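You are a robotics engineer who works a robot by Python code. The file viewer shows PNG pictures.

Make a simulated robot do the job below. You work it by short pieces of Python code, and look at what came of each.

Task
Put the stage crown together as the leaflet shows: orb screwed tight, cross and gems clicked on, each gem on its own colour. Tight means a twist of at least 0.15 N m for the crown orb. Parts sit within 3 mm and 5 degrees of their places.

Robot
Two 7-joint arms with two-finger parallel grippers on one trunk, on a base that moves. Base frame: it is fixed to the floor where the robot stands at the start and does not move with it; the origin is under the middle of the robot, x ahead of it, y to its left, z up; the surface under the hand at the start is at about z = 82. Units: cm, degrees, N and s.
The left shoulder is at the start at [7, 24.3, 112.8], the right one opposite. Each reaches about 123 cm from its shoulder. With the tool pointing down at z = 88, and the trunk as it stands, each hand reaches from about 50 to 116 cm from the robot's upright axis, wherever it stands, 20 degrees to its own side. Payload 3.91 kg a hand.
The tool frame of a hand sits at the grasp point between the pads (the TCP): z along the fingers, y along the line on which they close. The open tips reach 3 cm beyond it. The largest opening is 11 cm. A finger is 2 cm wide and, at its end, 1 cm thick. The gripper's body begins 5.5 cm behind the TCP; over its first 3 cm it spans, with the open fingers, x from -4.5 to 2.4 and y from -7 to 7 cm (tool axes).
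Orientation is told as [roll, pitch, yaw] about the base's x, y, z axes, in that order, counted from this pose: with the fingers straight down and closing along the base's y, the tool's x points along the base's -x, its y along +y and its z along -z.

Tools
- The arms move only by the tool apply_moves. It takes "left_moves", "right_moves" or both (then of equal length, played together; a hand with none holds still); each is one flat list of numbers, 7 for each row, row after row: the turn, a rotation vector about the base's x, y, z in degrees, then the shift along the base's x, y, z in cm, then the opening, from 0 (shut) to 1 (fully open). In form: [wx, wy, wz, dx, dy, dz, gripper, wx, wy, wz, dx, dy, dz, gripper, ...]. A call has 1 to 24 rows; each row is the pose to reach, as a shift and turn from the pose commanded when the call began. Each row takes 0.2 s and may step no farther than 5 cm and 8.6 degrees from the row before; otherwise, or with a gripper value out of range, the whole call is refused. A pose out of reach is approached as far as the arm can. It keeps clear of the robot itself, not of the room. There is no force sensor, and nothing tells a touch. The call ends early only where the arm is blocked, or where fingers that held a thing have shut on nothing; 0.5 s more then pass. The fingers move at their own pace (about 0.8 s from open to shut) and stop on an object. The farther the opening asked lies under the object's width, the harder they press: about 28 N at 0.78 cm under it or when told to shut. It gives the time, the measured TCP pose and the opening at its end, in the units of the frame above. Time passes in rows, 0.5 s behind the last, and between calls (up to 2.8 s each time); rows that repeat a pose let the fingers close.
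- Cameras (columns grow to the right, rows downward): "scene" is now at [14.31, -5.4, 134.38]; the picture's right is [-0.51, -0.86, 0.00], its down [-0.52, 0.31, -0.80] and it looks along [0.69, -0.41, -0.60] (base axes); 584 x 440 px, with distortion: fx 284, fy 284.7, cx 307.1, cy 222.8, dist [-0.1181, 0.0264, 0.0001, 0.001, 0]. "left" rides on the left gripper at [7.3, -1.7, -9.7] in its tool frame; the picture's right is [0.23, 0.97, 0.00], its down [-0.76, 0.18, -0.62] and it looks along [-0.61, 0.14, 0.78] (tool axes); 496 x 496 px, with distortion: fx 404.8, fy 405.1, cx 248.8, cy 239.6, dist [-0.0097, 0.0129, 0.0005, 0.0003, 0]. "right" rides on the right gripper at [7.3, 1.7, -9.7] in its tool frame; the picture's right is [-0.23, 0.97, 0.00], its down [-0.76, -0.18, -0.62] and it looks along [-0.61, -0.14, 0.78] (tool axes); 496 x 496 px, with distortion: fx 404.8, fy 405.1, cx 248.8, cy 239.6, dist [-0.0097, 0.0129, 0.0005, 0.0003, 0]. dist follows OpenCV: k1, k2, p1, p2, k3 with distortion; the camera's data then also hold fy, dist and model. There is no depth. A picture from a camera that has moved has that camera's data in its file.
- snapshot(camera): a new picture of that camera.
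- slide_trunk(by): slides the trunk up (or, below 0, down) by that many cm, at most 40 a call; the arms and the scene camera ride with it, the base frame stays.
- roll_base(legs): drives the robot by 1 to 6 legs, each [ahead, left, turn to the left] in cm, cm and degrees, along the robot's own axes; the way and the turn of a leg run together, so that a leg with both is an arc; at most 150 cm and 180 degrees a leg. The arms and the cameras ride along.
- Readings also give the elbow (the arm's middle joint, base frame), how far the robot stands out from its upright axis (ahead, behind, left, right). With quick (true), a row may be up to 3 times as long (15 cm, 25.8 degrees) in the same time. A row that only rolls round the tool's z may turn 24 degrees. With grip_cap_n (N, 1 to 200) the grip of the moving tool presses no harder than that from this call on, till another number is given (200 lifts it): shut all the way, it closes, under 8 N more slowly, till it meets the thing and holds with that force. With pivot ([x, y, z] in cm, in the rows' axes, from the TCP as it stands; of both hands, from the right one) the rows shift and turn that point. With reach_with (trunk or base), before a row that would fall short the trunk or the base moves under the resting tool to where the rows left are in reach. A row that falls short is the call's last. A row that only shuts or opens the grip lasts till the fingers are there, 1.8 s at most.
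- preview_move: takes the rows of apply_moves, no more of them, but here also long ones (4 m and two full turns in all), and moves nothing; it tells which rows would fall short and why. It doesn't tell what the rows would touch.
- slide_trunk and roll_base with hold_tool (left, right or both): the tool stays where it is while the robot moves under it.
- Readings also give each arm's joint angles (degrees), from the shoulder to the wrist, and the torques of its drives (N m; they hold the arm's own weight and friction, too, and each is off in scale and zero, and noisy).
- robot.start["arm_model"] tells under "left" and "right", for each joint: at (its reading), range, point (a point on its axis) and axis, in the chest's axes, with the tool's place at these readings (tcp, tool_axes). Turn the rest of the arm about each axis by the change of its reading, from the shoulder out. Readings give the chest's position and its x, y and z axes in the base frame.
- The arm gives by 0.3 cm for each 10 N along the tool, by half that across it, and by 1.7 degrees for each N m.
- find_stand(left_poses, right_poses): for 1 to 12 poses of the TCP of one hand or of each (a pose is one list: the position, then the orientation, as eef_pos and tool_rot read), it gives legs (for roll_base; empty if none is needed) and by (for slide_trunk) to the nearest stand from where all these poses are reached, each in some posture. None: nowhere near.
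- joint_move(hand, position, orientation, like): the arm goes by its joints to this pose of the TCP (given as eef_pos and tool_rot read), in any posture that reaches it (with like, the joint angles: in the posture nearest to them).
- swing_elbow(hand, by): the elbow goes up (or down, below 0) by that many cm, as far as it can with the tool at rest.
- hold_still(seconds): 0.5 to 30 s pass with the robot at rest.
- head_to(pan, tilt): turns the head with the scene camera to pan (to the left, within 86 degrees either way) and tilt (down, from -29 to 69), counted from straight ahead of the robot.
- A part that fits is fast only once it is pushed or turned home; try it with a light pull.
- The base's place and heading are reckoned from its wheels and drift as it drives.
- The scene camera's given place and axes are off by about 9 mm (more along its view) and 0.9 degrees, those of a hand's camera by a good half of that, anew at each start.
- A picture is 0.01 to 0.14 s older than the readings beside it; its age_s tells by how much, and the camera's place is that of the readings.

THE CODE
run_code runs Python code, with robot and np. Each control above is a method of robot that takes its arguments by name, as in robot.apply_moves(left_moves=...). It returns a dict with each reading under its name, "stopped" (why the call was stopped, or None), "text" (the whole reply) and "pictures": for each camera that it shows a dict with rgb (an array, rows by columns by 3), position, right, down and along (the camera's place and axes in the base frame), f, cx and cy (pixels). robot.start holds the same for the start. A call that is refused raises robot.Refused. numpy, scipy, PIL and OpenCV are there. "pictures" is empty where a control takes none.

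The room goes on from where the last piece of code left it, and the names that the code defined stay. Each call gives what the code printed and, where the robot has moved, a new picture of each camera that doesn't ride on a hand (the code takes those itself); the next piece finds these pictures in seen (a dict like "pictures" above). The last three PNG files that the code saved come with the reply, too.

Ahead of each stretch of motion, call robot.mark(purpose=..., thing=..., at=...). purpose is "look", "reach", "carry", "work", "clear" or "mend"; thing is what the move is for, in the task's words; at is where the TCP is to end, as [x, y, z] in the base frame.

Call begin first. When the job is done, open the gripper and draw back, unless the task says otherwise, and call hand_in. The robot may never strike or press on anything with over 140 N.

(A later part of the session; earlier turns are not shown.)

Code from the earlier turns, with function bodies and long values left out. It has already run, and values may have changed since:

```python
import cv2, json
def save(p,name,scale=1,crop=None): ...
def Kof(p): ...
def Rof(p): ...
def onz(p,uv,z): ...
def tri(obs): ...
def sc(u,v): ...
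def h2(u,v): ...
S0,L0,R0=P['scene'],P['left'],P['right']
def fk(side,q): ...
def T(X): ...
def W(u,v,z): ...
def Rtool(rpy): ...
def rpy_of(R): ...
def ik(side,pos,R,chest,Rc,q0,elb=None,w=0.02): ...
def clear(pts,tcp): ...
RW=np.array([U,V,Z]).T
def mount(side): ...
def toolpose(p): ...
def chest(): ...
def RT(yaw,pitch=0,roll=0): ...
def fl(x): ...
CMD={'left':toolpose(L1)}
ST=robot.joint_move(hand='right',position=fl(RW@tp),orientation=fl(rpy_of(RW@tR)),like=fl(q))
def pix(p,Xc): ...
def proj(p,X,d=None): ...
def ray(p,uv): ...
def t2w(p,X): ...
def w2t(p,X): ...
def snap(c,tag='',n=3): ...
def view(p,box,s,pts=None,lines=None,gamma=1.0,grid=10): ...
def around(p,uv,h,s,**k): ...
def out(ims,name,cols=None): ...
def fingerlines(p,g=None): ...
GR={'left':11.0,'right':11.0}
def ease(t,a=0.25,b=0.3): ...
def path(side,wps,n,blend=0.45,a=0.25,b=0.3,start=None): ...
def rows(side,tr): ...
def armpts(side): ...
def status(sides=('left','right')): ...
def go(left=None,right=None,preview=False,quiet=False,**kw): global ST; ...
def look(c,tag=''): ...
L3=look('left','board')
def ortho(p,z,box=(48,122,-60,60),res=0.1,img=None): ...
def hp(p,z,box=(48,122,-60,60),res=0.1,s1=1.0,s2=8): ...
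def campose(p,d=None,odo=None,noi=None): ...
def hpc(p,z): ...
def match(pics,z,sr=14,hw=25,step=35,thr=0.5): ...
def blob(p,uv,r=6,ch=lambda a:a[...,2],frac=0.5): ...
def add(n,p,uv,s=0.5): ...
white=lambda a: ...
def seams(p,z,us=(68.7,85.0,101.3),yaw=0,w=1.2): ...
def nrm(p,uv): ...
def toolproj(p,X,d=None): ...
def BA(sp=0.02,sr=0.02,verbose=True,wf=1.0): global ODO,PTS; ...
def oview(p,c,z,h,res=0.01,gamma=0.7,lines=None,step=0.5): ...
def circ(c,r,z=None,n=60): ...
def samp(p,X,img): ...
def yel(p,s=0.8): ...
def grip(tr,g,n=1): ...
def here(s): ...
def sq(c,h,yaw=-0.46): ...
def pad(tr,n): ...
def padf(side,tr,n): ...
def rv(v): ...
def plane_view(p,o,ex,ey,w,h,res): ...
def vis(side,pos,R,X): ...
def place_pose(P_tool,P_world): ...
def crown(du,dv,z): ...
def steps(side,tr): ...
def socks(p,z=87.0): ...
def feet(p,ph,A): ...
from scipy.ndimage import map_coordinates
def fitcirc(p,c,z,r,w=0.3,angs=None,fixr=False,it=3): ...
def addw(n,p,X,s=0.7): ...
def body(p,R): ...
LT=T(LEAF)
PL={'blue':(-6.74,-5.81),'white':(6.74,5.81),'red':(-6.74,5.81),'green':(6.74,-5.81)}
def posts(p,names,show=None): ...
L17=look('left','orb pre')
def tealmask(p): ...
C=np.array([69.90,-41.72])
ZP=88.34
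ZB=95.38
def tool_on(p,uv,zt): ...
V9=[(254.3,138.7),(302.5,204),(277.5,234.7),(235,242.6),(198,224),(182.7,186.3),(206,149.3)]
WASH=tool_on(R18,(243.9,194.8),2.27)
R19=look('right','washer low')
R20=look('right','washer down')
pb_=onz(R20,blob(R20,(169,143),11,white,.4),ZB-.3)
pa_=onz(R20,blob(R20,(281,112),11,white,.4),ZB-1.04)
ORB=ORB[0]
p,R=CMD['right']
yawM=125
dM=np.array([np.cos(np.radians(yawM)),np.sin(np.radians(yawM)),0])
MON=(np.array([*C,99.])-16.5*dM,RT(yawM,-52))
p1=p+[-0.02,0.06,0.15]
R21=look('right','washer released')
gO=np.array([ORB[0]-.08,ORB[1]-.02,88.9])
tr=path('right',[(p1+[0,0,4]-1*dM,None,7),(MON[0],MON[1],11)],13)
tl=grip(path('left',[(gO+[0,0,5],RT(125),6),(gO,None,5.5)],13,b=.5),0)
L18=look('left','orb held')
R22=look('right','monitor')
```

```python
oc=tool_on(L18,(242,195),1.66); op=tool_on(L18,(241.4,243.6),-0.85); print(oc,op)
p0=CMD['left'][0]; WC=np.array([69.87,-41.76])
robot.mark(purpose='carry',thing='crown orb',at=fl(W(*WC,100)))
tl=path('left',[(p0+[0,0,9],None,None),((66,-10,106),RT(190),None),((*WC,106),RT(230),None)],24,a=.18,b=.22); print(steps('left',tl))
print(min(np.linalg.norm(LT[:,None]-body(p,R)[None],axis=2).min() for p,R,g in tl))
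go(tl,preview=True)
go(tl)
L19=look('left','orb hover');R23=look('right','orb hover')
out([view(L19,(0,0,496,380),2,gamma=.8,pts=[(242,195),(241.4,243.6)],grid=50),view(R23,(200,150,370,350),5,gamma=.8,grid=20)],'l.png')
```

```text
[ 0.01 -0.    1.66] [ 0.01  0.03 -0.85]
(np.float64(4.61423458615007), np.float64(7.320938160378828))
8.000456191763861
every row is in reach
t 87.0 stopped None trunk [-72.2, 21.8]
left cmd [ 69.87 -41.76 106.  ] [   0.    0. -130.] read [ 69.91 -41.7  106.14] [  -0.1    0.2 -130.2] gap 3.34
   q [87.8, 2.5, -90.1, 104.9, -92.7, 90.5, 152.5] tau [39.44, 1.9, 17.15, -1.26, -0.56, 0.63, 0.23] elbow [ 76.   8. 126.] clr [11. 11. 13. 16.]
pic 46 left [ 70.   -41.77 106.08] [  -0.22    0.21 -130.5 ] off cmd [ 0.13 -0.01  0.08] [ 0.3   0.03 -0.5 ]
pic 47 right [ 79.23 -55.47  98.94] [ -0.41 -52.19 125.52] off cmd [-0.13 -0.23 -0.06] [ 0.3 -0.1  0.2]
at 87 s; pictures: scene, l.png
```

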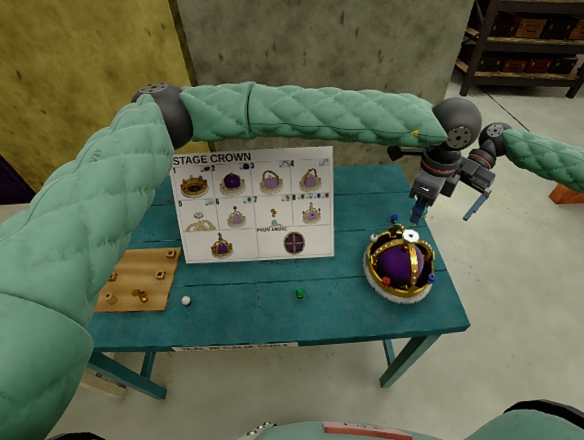

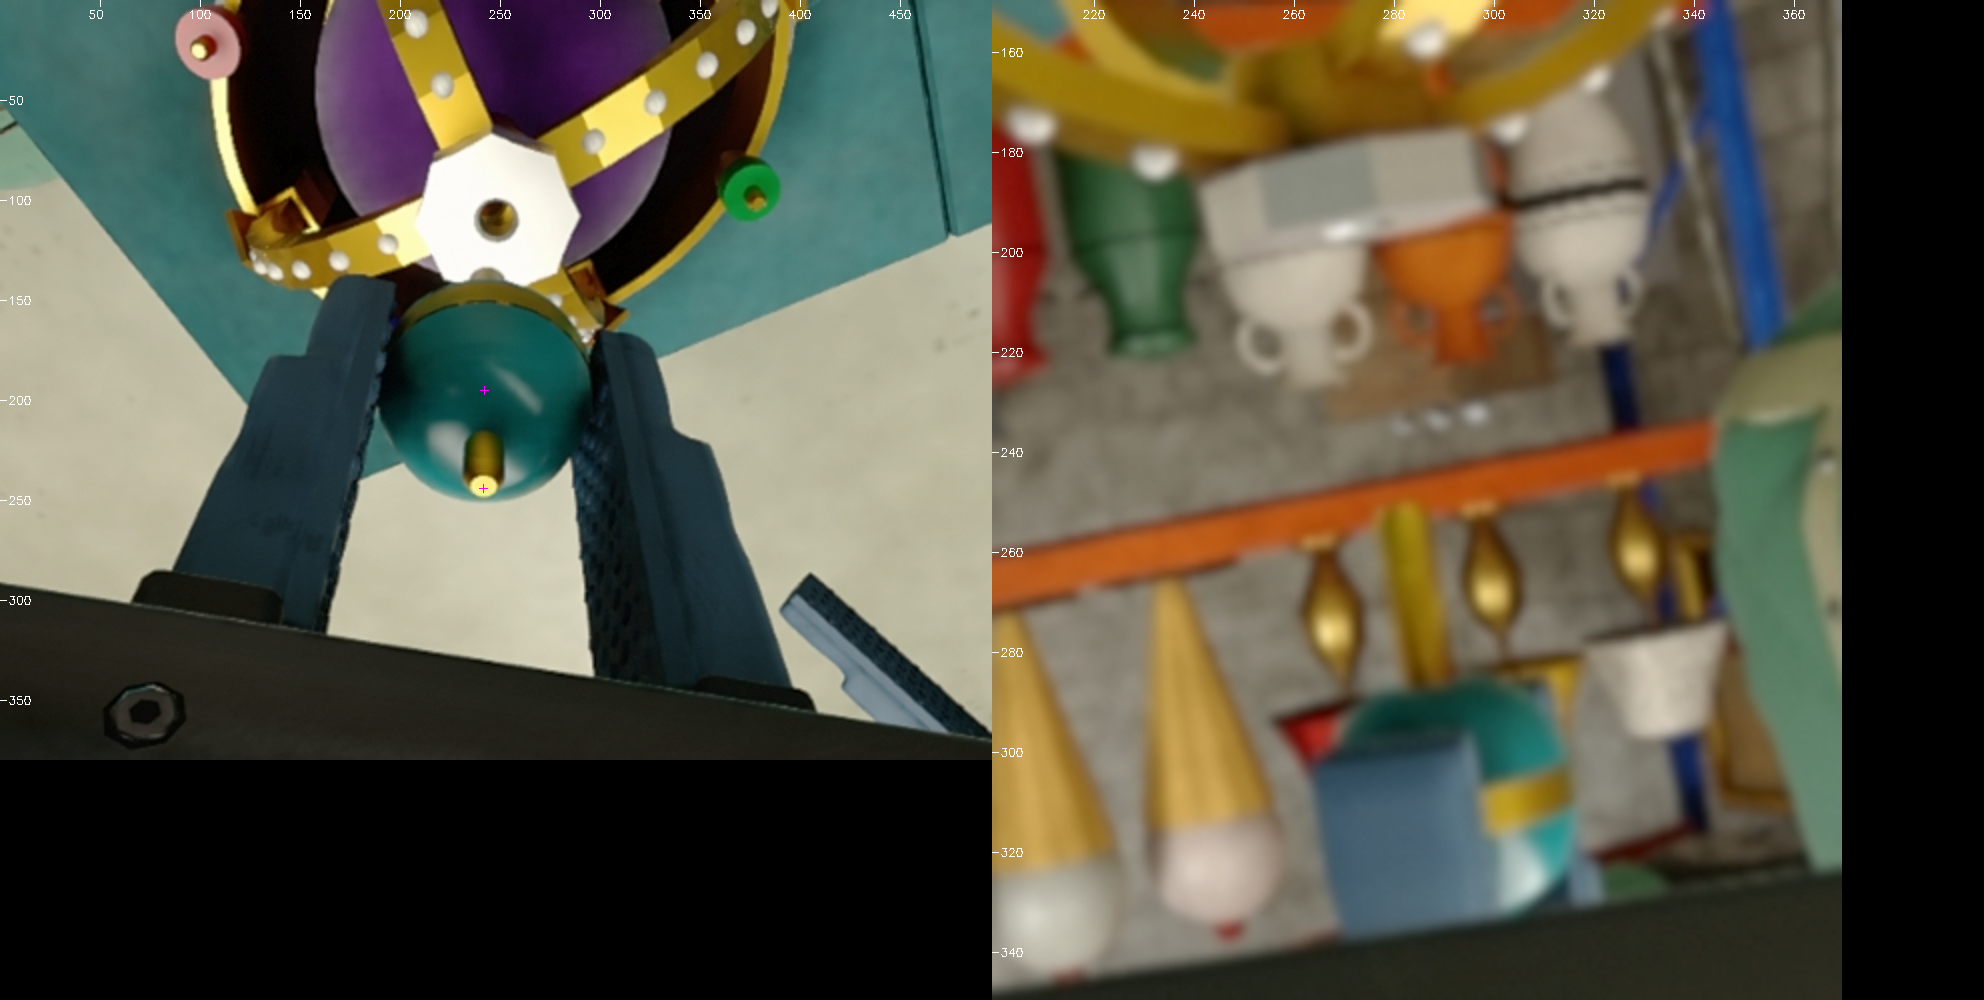

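```python
c,r,f=fitcirc(L19,[*WC,0],96.2,.5,.25); print('hole L19',c,r,f); posts(L19,['red','green'])
print('hole tri',tri([(L19,proj(L19,c)[0]),(R23,(271.5,195.3))]))
def near_axis(p,uv,c):
    o,d=ray(p,uv); t=((np.array(c[:2])-o[:2])@d[:2])/(d[:2]@d[:2]); X=o+t*d; n=np.array([-d[1],d[0]])/np.hypot(*d[:2]); return round(float((X[:2]-c[:2])@n),2),round(float(X[2]),2)
print('R23 side offset,z: tip',near_axis(R23,(281.3,250),WC),'root',near_axis(R23,(286.7,286),WC),'washer',near_axis(R23,(271.4,195.3),WC),near_axis(R23,(241,186),WC),near_axis(R23,(299,176.5),WC),'equator',near_axis(R23,(306,309.5),WC))
print('axis by L19',t2w(L19,[[0,0,1.66],[0,0,5.9]]))
out([view(L19,(200,55,300,160),8,gamma=.9,lines=[proj(L19,circ(c,r)),proj(L19,circ(t2w(L19,[0,0,5.8]),.33))]),view(R23,(230,160,320,300),7,gamma=.8,lines=[proj(R23,t2w(L19,[[0,0,1.66],[0,0,5.9]])),proj(R23,circ(c,2.05)),(proj(R23,[c,c+[0,0,3]]),1)])],'l.png')
```

```text
hole L19 [ 70.06 -41.95  96.2 ] 0.4643438319303073 0.8
  46 red [ 63.22 -35.77  88.34] d [0.02 0.09 0.  ] 0.978 0.92
  46 green [ 76.66 -47.58  88.34] d [ 0.07 -0.    0.  ] 0.935 0.92
hole tri (array([ 70.  , -41.97,  96.32]), [0.1, 0.1])
R23 side offset,z: tip (0.1, 100.24) root (0.03, 102.79) washer (0.09, 96.33) (-1.91, 95.31) (2.21, 95.41) equator (1.07, 104.63)
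axis by L19 [[ 70.   -41.76 104.42]
 [ 70.   -41.74 100.18]]
at 87 s; pictures: l.png
```

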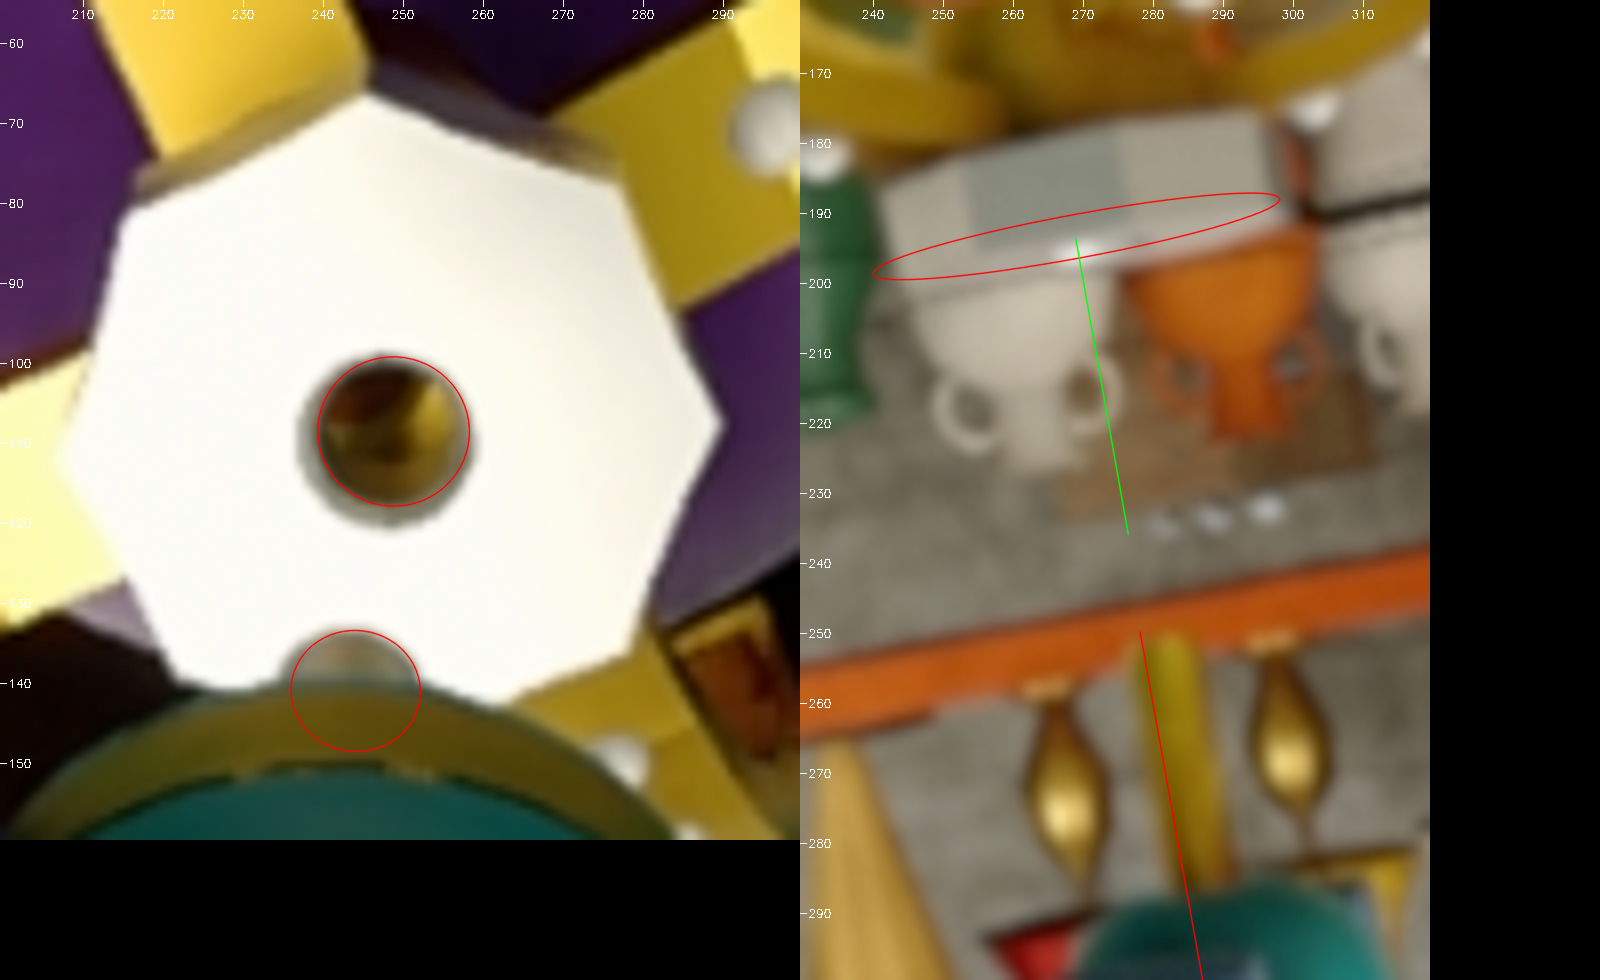

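```python
ZB=95.45
g=lambda q,z:onz(L19,blob(L19,q,8,white,.4),z)
b1,b2,a1=g((296.7,70.7),ZB-.3),g((193.7,122),ZB-.3),g((221,42),ZB-1.04)
b3,b4=g((327.5,51),ZB-.95),g((169.5,130.5),ZB-.95)
print(b1,b2,(b1+b2)/2,(b3+b4)/2,a1)
hole=onz(L19,(248,109.7),96.2); print('hole',hole,'oct',(onz(L19,(206.5,112),96.2)+onz(L19,(290,107.7),96.2))/2, 'tip',onz(L19,(243.5,141),100.28))
```

```text
[ 72.87 -41.72  95.15] [ 67.2  -41.63  95.15] [ 70.03 -41.68  95.15] [ 69.87 -41.65  94.5 ] [ 70.01 -39.01  94.41]
hole [ 70.01 -41.98  96.2 ] oct [ 70.   -41.99  96.2 ] tip [ 69.98 -41.73 100.28]
at 87 s; pictures: none, as the robot has not moved
```

```python
p,R=CMD['left']; pH=p.copy(); R=rv([-.15,0,0])@R
go(left=path('left',[(p+[.03,-.21,-2.5],R,None),(p+[.03,-.21,-4.5],None,None)],7,b=.65))
L20=look('left');R24=look('right')
def mon(ps,name='r.png',box=(225,150,325,260),s=6): out([view(p,box,s,gamma=.8) for p in ps],name)
out([view(L20,(130,60,370,280),4,gamma=.8,pts=[(242,195),(241.4,243.6)],grid=20),view(R24,(225,150,325,260),8,gamma=.8)],'l.png')
```

```text
t 88.6 stopped None trunk [-72.2, 21.8]
left cmd [ 69.9  -41.97 101.5 ] [   0.1    -0.11 -130.  ] read [ 69.91 -42.01 101.62] [   0.1   -0.1 -129.9] gap 3.34
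   q [85.2, 2.3, -92.7, 104.3, -95.9, 88.1, 152.8] tau [40.2, 1.16, 17.29, -1.89, -0.61, 0.57, 0.16] elbow [ 76.   8. 123.] clr [ 9.  8. 10. 15.]
pic 48 left [ 70.08 -42.01 101.45] [   0.06   -0.2  -129.92] off cmd [ 0.18 -0.04 -0.05] [-0.04  0.08  0.08]
pic 49 right [ 79.24 -55.46  98.94] [ -0.41 -52.18 125.53] off cmd [-0.13 -0.22 -0.06] [ 0.29 -0.1   0.21]
at 89 s; pictures: scene, l.png
```

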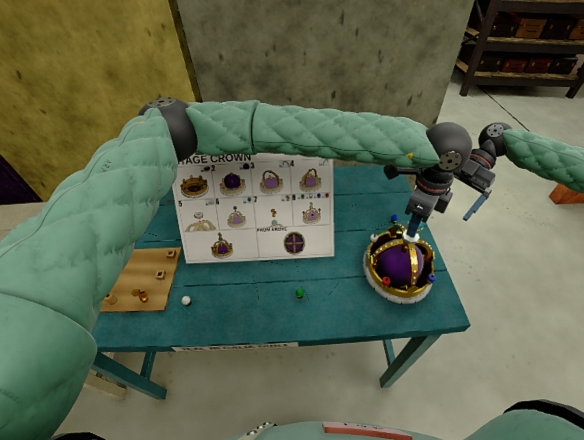

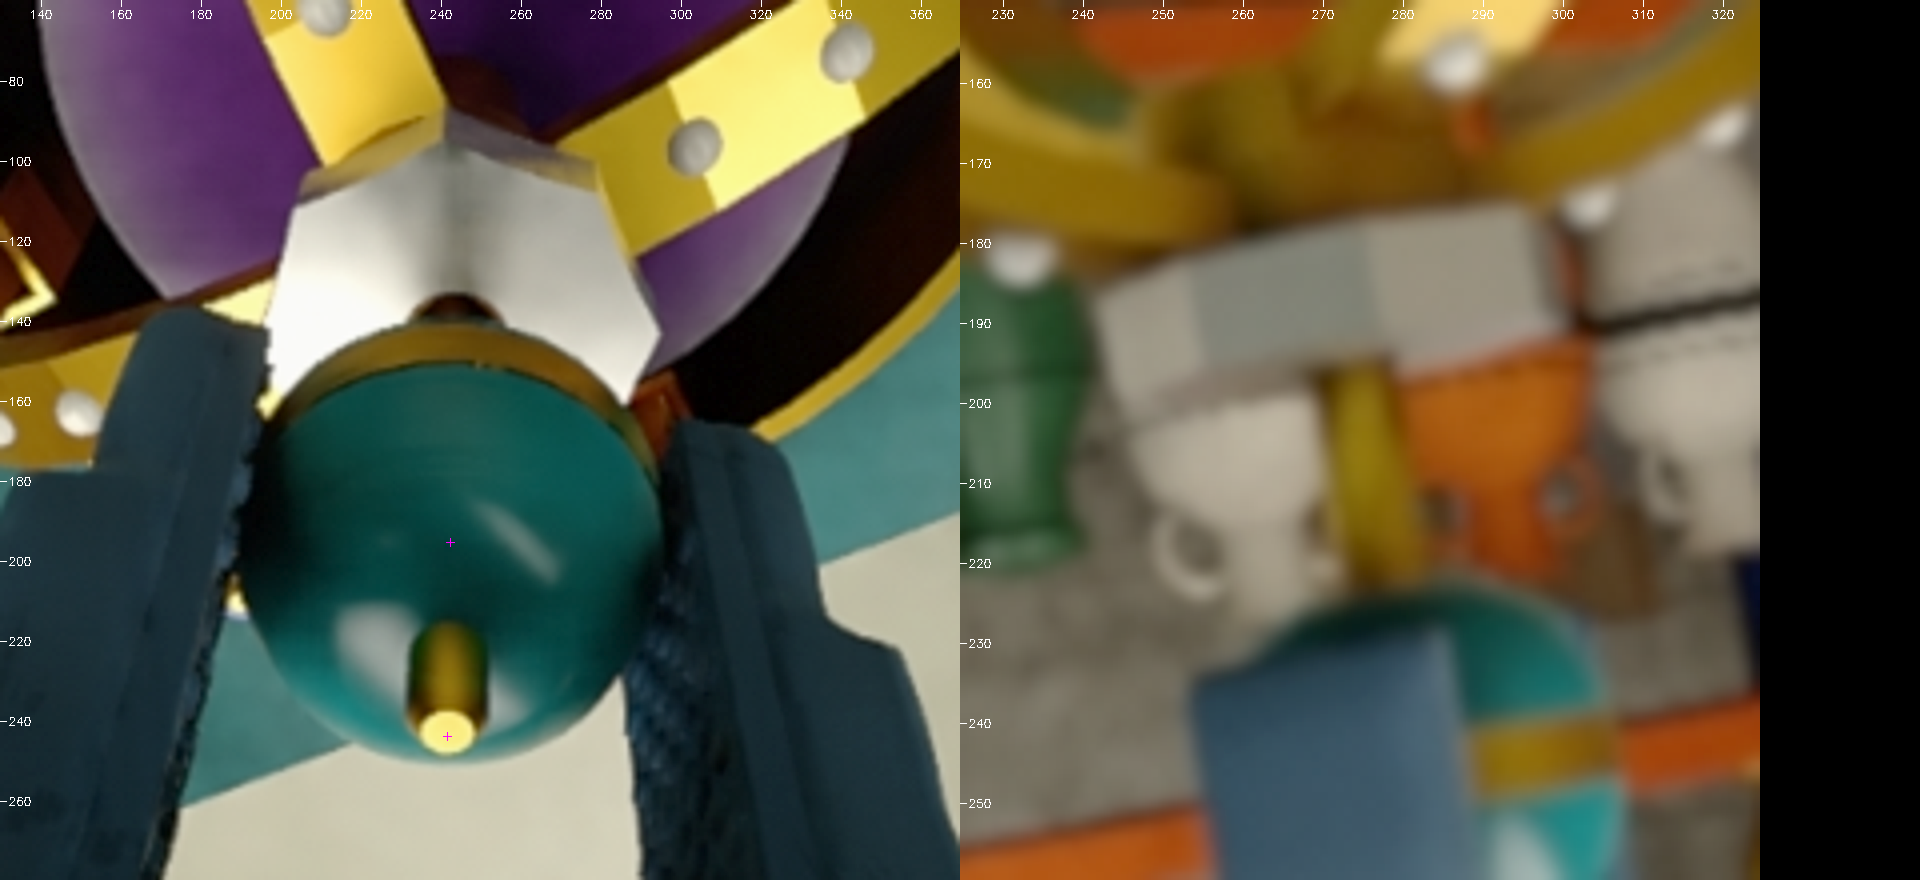

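```python
def bossfrom(p,guess):
    o=[]
    for d,z in (((2.88,-.02),ZB-.3),((-2.88,.02),ZB-.3),((.02,2.66),ZB-1.04),((-.02,-2.66),ZB-1.04)):
        q=proj(p,[guess[0]+d[0],guess[1]+d[1],z])[0]
        if not (12<q[0]<484 and 12<q[1]<300): continue
        b=blob(p,q,10,white,.4)
        if p['rgb'][int(b[1]),int(b[0])].min()>110: o.append(onz(p,b,z)[:2]-d)
    return np.array(o)
bb=bossfrom(L20,(69.97,-41.67)); tip=t2w(L20,[0.02,-.02,5.85]); print(bb,tip)
d=np.r_[np.clip(bb.mean(0)-tip[:2],-.3,.3),0]; print(d)
p,R=CMD['left']
robot.mark(purpose='work',thing='crown orb',at=fl(W(*WC,99.5)))
go(left=[(p+d*.5,R,0),(p+d,R,0),(p+d-[0,0,.2],R,0),(p+d-[0,0,.55],R,0),(p+d-[0,0,.85],R,0),(p+d-[0,0,1.0],R,0)])
L21=look('left');R25=look('right')
print(bossfrom(L21,(69.97,-41.67)),t2w(L21,[0.02,-.02,5.85]))
out([view(L21,(130,60,370,280),4,gamma=.8,pts=[(242,195),(241.4,243.6)],grid=20),view(R25,(225,150,325,260),8,gamma=.8)],'l.png')
```

```text
[[ 70.22 -41.73]
 [ 70.08 -41.65]] [ 70.07 -42.    95.6 ]
[0.08 0.3  0.  ]
t 90.3 stopped None trunk [-72.2, 21.8]
left cmd [ 69.98 -41.67 100.5 ] [   0.1    -0.11 -130.  ] read [ 69.92 -41.69 100.55] [   0.1   -0.2 -129.9] gap 3.34
   q [84.7, 2.6, -93.2, 104.4, -96.6, 87.6, 152.6] tau [40.59, 1.44, 16.29, -0.86, -0.66, 0.65, 0.24] elbow [ 76.   8. 122.] clr [ 8.  7.  9. 14.]
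pic 50 left [ 69.95 -41.57 100.55] [   0.05   -0.23 -130.  ] off cmd [-0.03  0.1   0.05] [-0.06  0.11  0.  ]
pic 51 right [ 79.23 -55.45  98.95] [ -0.41 -52.18 125.53] off cmd [-0.13 -0.21 -0.05] [ 0.29 -0.1   0.21]
[[ 70.17 -41.76]
 [ 69.98 -41.56]] [ 69.93 -41.56  94.7 ]
at 90 s; pictures: scene, l.png
```

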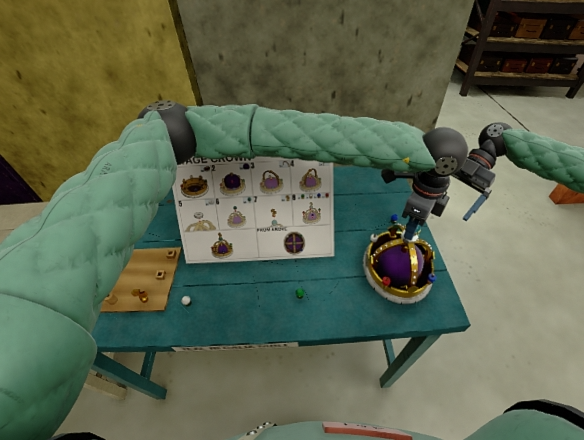

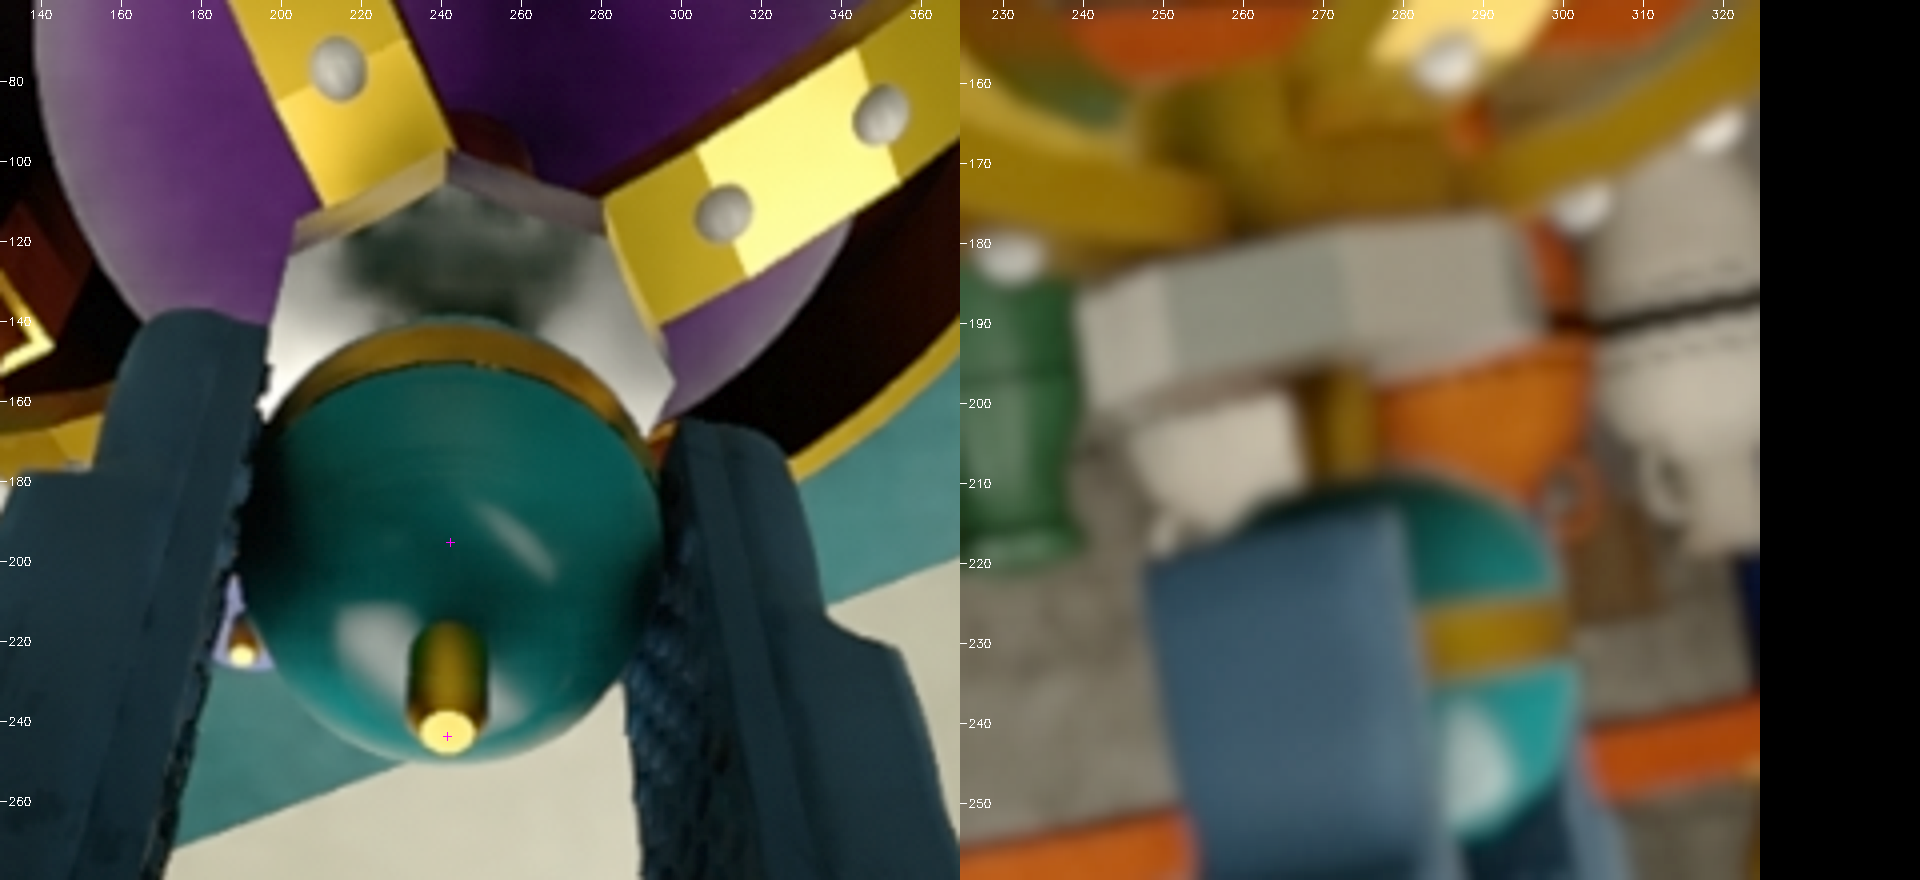

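```python
p,R=CMD['left']
go(left=path('left',[(p+[-.07,-.06,-.6],None,None)],4,b=.6))
L22=look('left');R26=look('right')
out([view(L22,(130,60,370,280),4,gamma=.8,pts=[(242,195),(241.4,243.6)],grid=20),view(R26,(225,150,325,260),8,gamma=.8)],'l.png')
```

```text
t 91.1 stopped None trunk [-72.2, 21.8]
left cmd [ 69.91 -41.73  99.9 ] [   0.1    -0.11 -130.  ] read [ 69.97 -41.66 100.26] [   0.1   -0.1 -129.8] gap 3.34
   q [84.4, 2.6, -93.5, 104.4, -97.0, 87.4, 152.7] tau [39.17, 2.21, 14.57, -0.77, -0.62, 0.79, 0.24] elbow [ 76.   8. 122.] clr [ 8.  7.  9. 14.]
pic 52 left [ 70.02 -41.66  99.9 ] [   0.19   -0.05 -129.9 ] off cmd [0.11 0.07 0.  ] [-0.01 -0.11  0.1 ]
pic 53 right [ 79.22 -55.45  98.96] [ -0.42 -52.18 125.54] off cmd [-0.14 -0.22 -0.04] [ 0.29 -0.11  0.21]
at 91 s; pictures: scene, l.png
```

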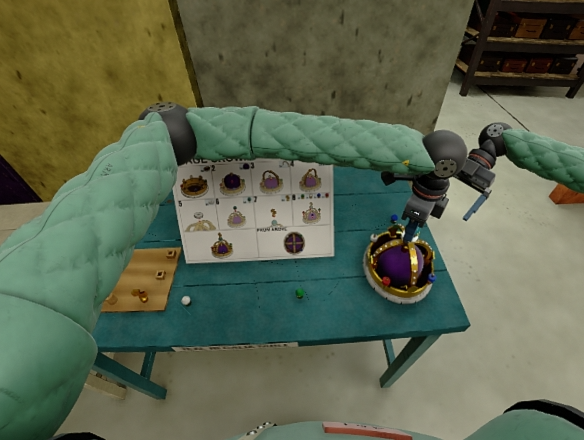

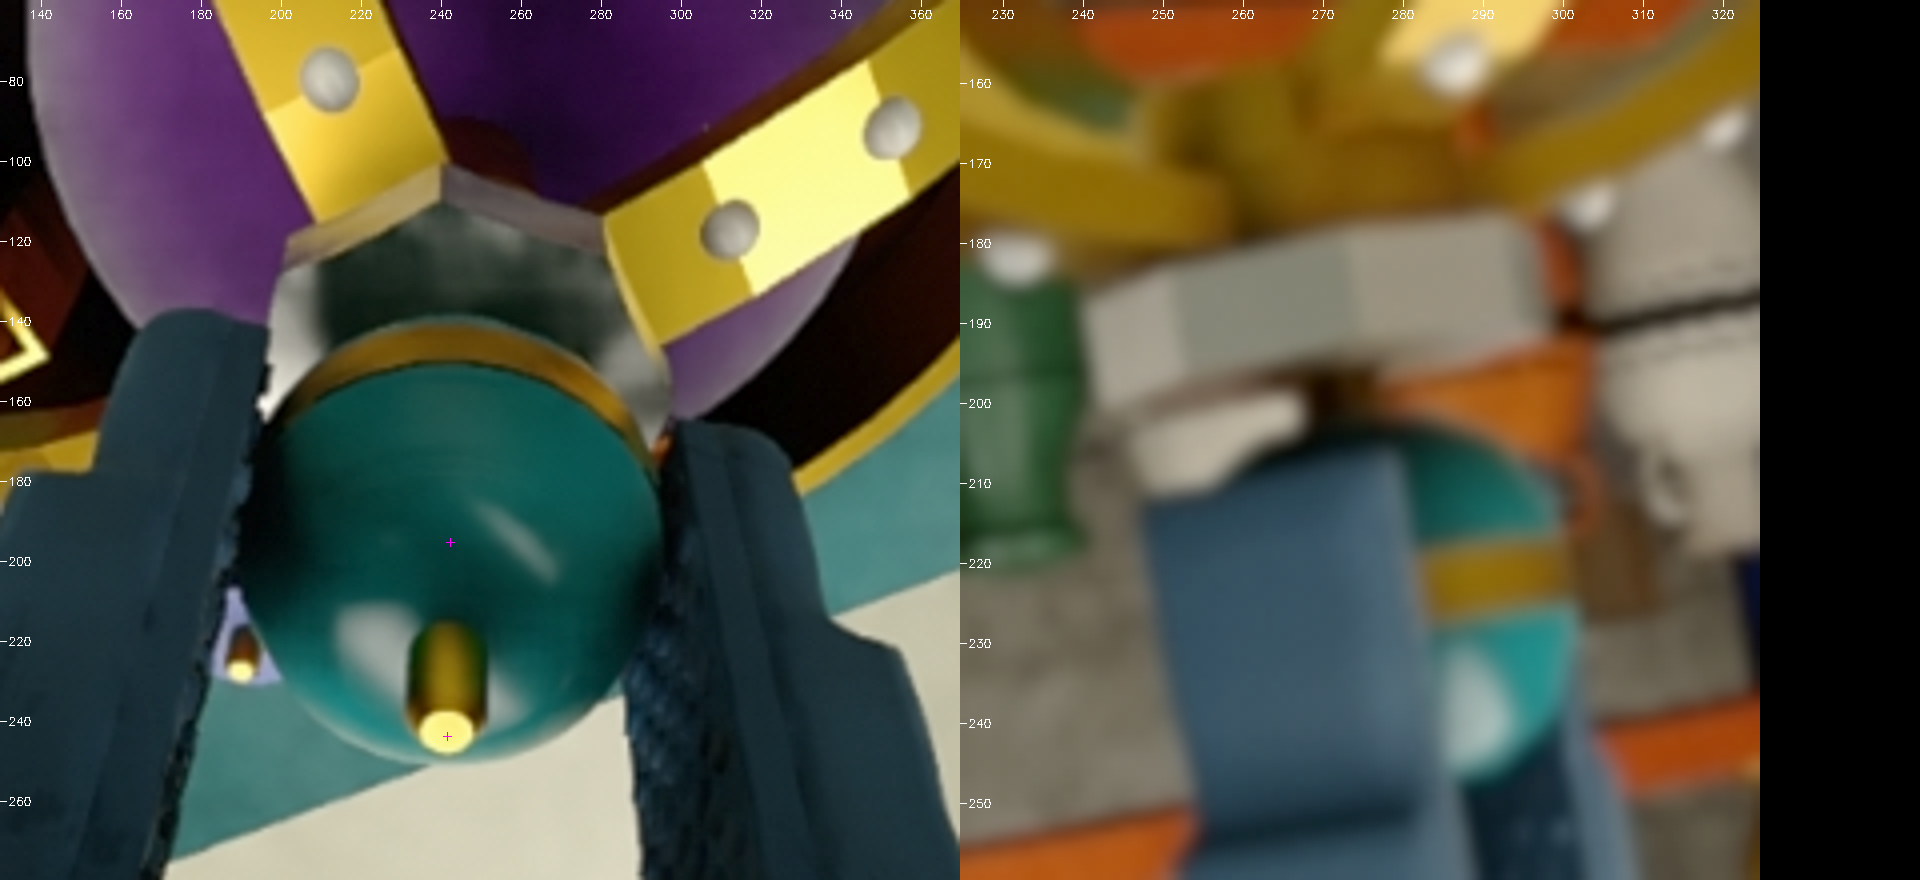

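```python
def turn(side,deg,dz,n,g=None,a=.25,b=.3):
    p,R=CMD[side]; s=ease(np.arange(1,n+1)/n,a,b)
    return [(p+[0,0,dz*k],rv([0,0,deg*k])@R,GR[side] if g is None else g) for k in s]
try: go(left=turn('left',-180,-.2,14))
except robot.Refused as e:
    print(e); go(left=turn('left',-180,-.2,24,a=.1,b=.1))
L23=look('left');R27=look('right')
out([view(L23,(0,0,496,380),2,gamma=.8,pts=[(242,195),(241.4,243.6)],grid=50),view(R27,(225,150,325,260),8,gamma=.8)],'l.png')
```

```text
t 94.3 stopped None trunk [-72.2, 21.8]
left cmd [ 69.91 -41.73  99.7 ] [ 0.1  -0.11 50.  ] read [ 69.9  -41.84 100.11] [ 0.  -0.3 49.9] gap 3.34
   q [88.8, 1.9, -97.8, 104.1, -93.7, 82.8, -27.0] tau [36.42, 2.77, 11.93, -2.48, -0.7, 0.42, 0.45] elbow [ 76.   8. 126.] clr [12. 10. 12. 14.]
pic 54 left [ 69.87 -41.68 100.1 ] [ 0.08 -0.3  49.81] off cmd [-0.04  0.05  0.4 ] [ 0.13 -0.13 -0.19]
pic 55 right [ 79.22 -55.46  98.95] [ -0.42 -52.17 125.53] off cmd [-0.15 -0.22 -0.05] [ 0.29 -0.11  0.2 ]
at 94 s; pictures: scene, l.png
```

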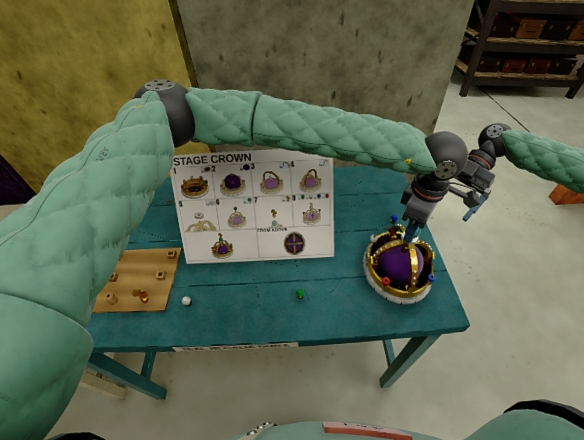

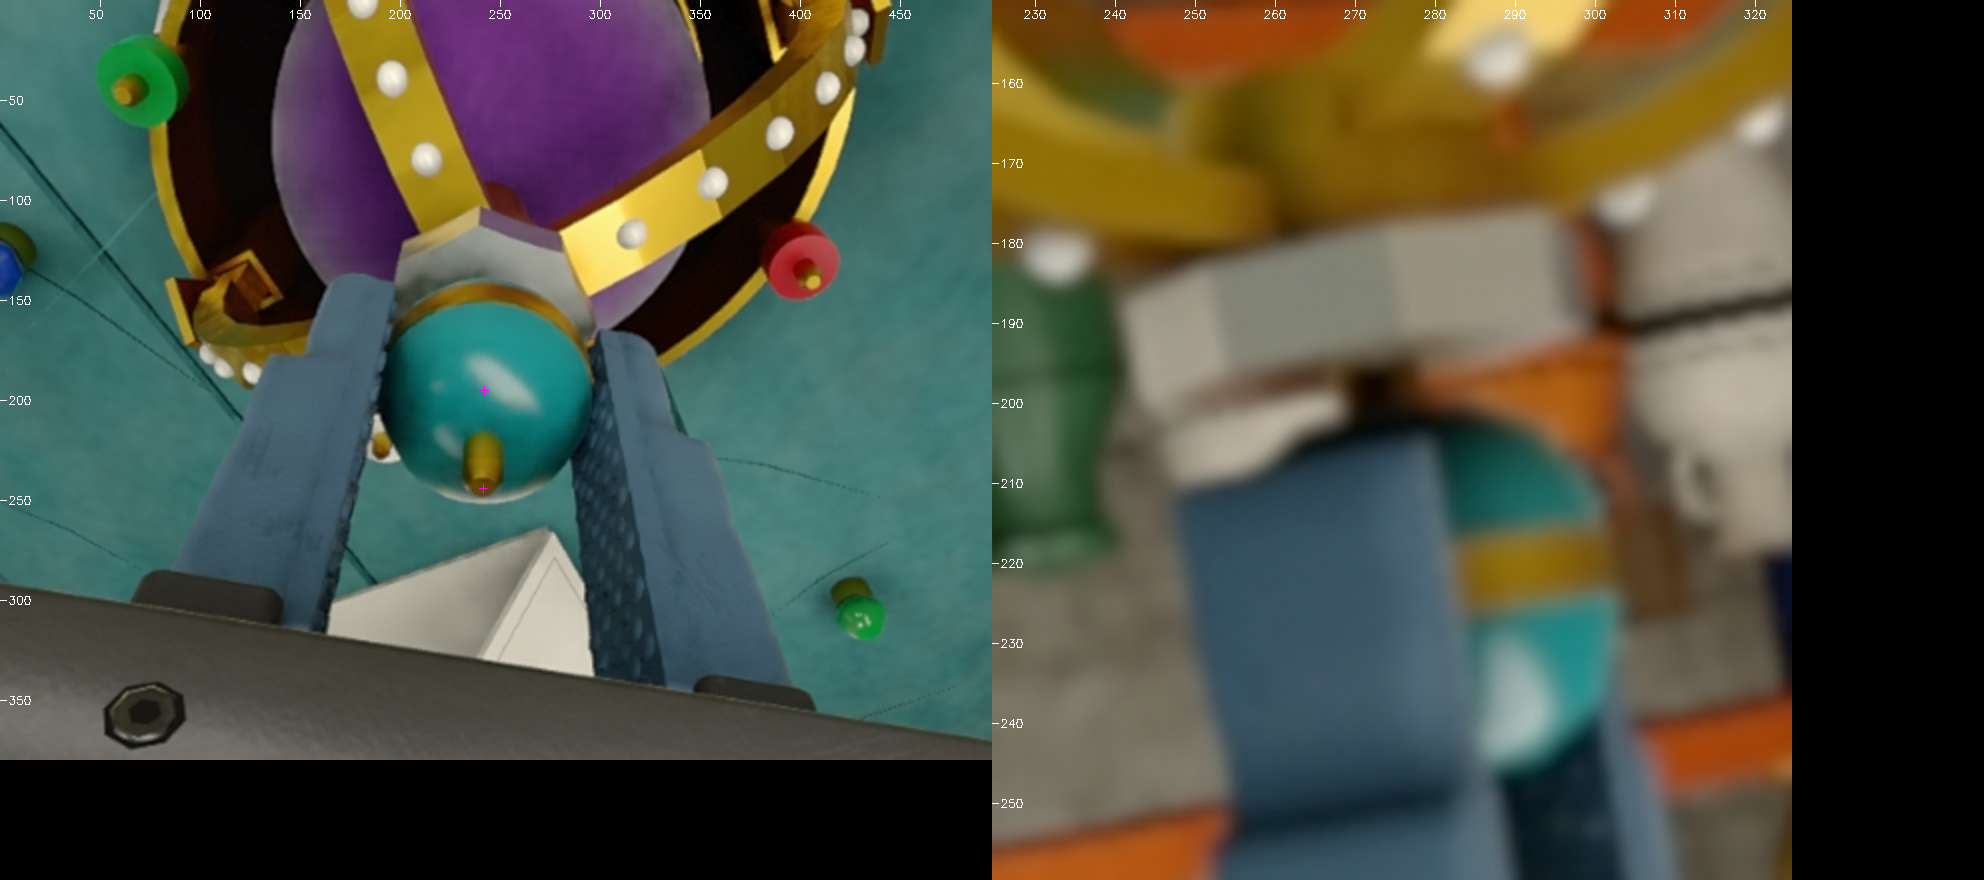

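```python
def shift(pa_,pb_,box,sr=8):
    x0,y0,x1,y1=box; up=lambda p:cv2.resize(p['rgb'].astype(np.float32),None,fx=8,fy=8,interpolation=cv2.INTER_CUBIC)
    A,B=up(pa_),up(pb_); c=cv2.matchTemplate(B[max(y0-sr,0)*8:(y1+sr)*8,(x0-sr)*8:(x1+sr)*8],A[y0*8:y1*8,x0*8:x1*8],cv2.TM_CCOEFF_NORMED); j,i=np.unravel_index(c.argmax(),c.shape)
    return np.array([i/8-sr,j/8+max(y0-sr,0)-y0,c.max()])
def orbz(p):
    """height of the gold equator over the washer in the side picture, cm"""
    a=p['rgb'].astype(float); gold=(a[...,0]-a[...,2])/(a.sum(2)+10); teal=(a[...,1]-a[...,0])/(a.sum(2)+10); o=[]
    s=shift(R26,p,(222,172,246,190))
    for ang in np.radians(np.arange(-58-55,-58+56,5)):
        zs=np.arange(97.2,99.6,.01); q=proj(R26,np.c_[np.full(len(zs),69.85+1.72*np.cos(ang)),np.full(len(zs),-41.75+1.72*np.sin(ang)),zs])+s[:2]
        g_,t_=[map_coordinates(m,[q[:,1],q[:,0]],order=3) for m in(gold,teal)]; v=g_-t_; k=v.argmax()
        if 45<k<len(zs)-46 and t_[k-45]>.1 and t_[k+45]>.1 and g_[k]>.2:
            w=np.clip(v[k-45:k+46]-.5*v[k],0,None); o.append((w*zs[k-45:k+46]).sum()/w.sum())
    return round(float(np.median(o)),3) if o else None,len(o),round(float(np.std(o)),3) if o else None
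def bandmove(p): return 'green',shift(R26,p,(165,10,210,52)),'blue',shift(R26,p,(366,20,402,62)),'bg',shift(R26,p,(175,185,240,230))
for p in (R25,R26,R27): print(orbz(p),bandmove(p))
go(left=turn('left',-136,-.02,11))
R28=look('right'); print(orbz(R28),bandmove(R28))
mon([R26,R27,R28])
```

```text
(None, 0, None) ('green', array([ 0.  , -0.25,  1.  ]), 'blue', array([ 0.  , -0.12,  1.  ]), 'bg', array([-0.12,  0.  ,  1.  ]))
(98.454, 7, 0.001) ('green', array([0., 0., 1.]), 'blue', array([0., 0., 1.]), 'bg', array([0., 0., 1.]))
(98.38, 8, 0.002) ('green', array([-0.38, -0.38,  1.  ]), 'blue', array([-0.12, -0.12,  1.  ]), 'bg', array([0., 0., 1.]))
t 96.7 stopped None trunk [-72.2, 21.8]
left cmd [ 69.91 -41.73  99.68] [  0.1   -0.11 -86.  ] read [ 69.98 -41.64 100.03] [ -0.   -0.1 -85.9] gap 3.34
   q [90.4, 1.7, -99.3, 104.1, -92.5, 80.6, -162.9] tau [37.34, 2.39, 12.73, -2.03, -0.59, 0.75, 0.27] elbow [ 76.   8. 128.] clr [13. 10. 12. 14.]
pic 56 right [ 79.22 -55.44  98.96] [ -0.41 -52.17 125.53] off cmd [-0.14 -0.21 -0.04] [ 0.29 -0.11  0.21]
(98.36, 18, 0.005) ('green', array([-0.25, -0.75,  1.  ]), 'blue', array([ 0. , -0.5,  1. ]), 'bg', array([-0.12, -0.12,  0.99]))
at 97 s; pictures: scene, r.png
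```

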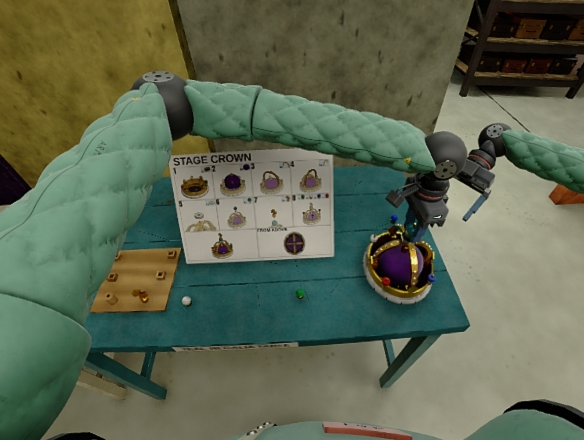

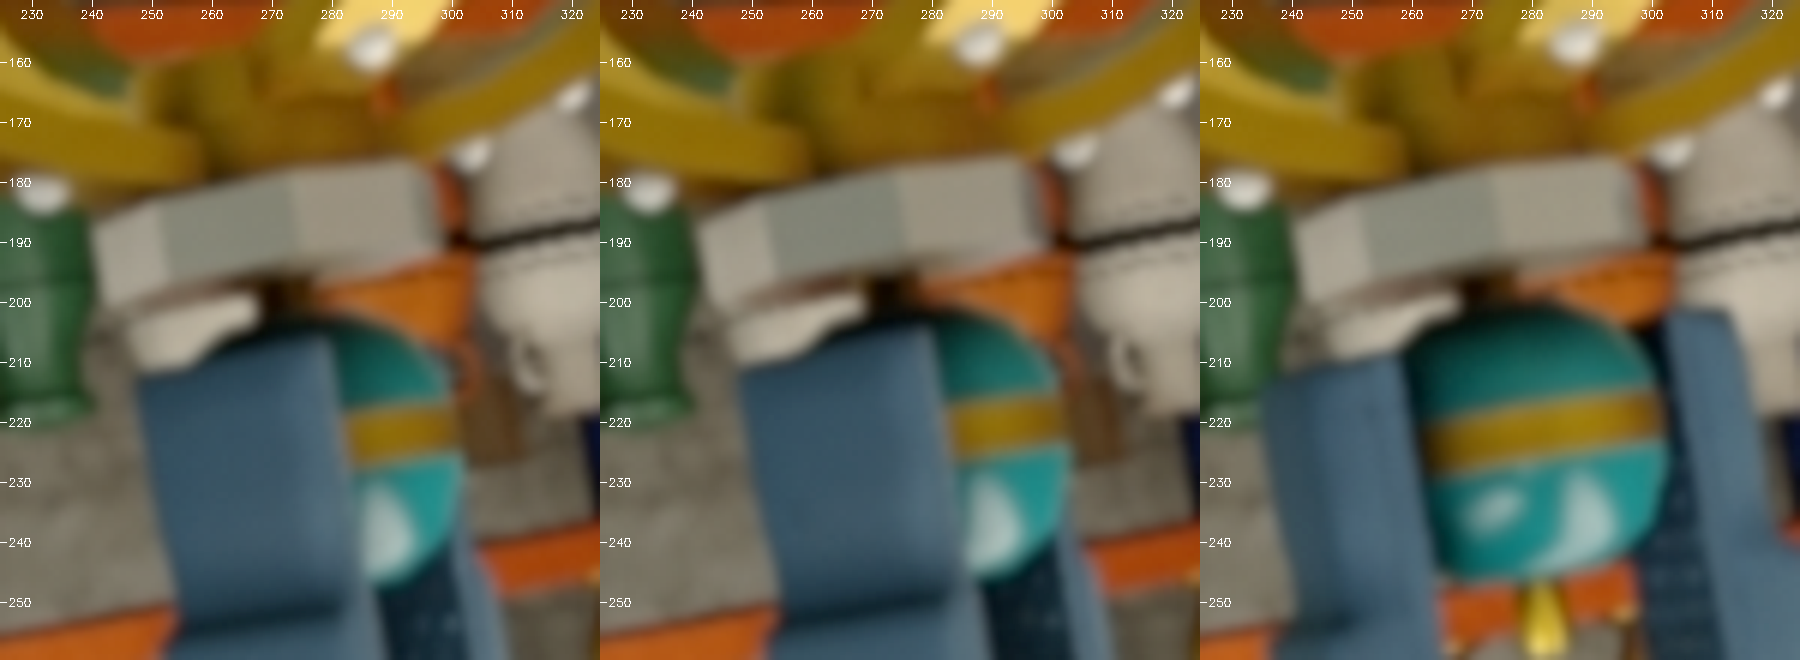

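```python
def rewind(deg=325,z=99.92,**kw):
    p,R=CMD['left']; p=np.array([p[0],p[1],z]); s=ease(np.arange(1,18)/17,.17,.2)
    go(left=[(p,R,4.7)]+[(p,rv([0,0,deg*k])@R,4.7) for k in s]+[(p,rv([0,0,deg])@R,0)],quiet=True,**kw)
def stroke(deg,dz,n,pre=.12):
    p,R=CMD['left']; s=ease(np.arange(1,n+1)/n,.18,.22)
    go(left=[(p+[0,0,-pre*min(1,(i+1)/2)-dz*k],rv([0,0,-deg*k])@R,0) for i,k in enumerate(s)])
rewind()
Ra=look('right'); print(ST['left_finger_gap'],ST['left_joint torques'],orbz(Ra),bandmove(Ra))
stroke(325,.11,19)
Rb=look('right'); print(orbz(Rb),bandmove(Rb))
mon([R28,Ra,Rb])
```

```text
pic 57 right [ 79.24 -55.45  98.95] [ -0.4  -52.18 125.52] off cmd [-0.12 -0.21 -0.05] [ 0.29 -0.1   0.21]
3.34 [40.48, 1.63, 16.91, -0.89, -0.78, 0.64, 0.26] (98.354, 10, 0.007) ('green', array([ 0.12, -0.25,  1.  ]), 'blue', array([ 0.12, -0.12,  1.  ]), 'bg', array([0., 0., 1.]))
t 105.7 stopped None trunk [-72.2, 21.8]
left cmd [ 69.91 -41.73  99.69] [  0.1   -0.11 -86.  ] read [ 69.89 -41.76  99.91] [ -0.2   0.  -86.4] gap 3.34
   q [90.8, 1.7, -99.6, 104.1, -92.0, 80.3, -163.4] tau [38.33, 2.63, 13.96, -1.89, -0.72, 0.53, 0.31] elbow [ 76.   8. 128.] clr [13. 10. 12. 14.]
pic 58 right [ 79.22 -55.45  98.92] [ -0.42 -52.17 125.54] off cmd [-0.14 -0.22 -0.08] [ 0.29 -0.11  0.21]
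(98.23, 17, 0.006) ('green', array([-0.12,  0.12,  1.  ]), 'blue', array([0.  , 0.25, 1.  ]), 'bg', array([-0.12,  0.12,  0.99]))
at 106 s; pictures: scene, r.png
```

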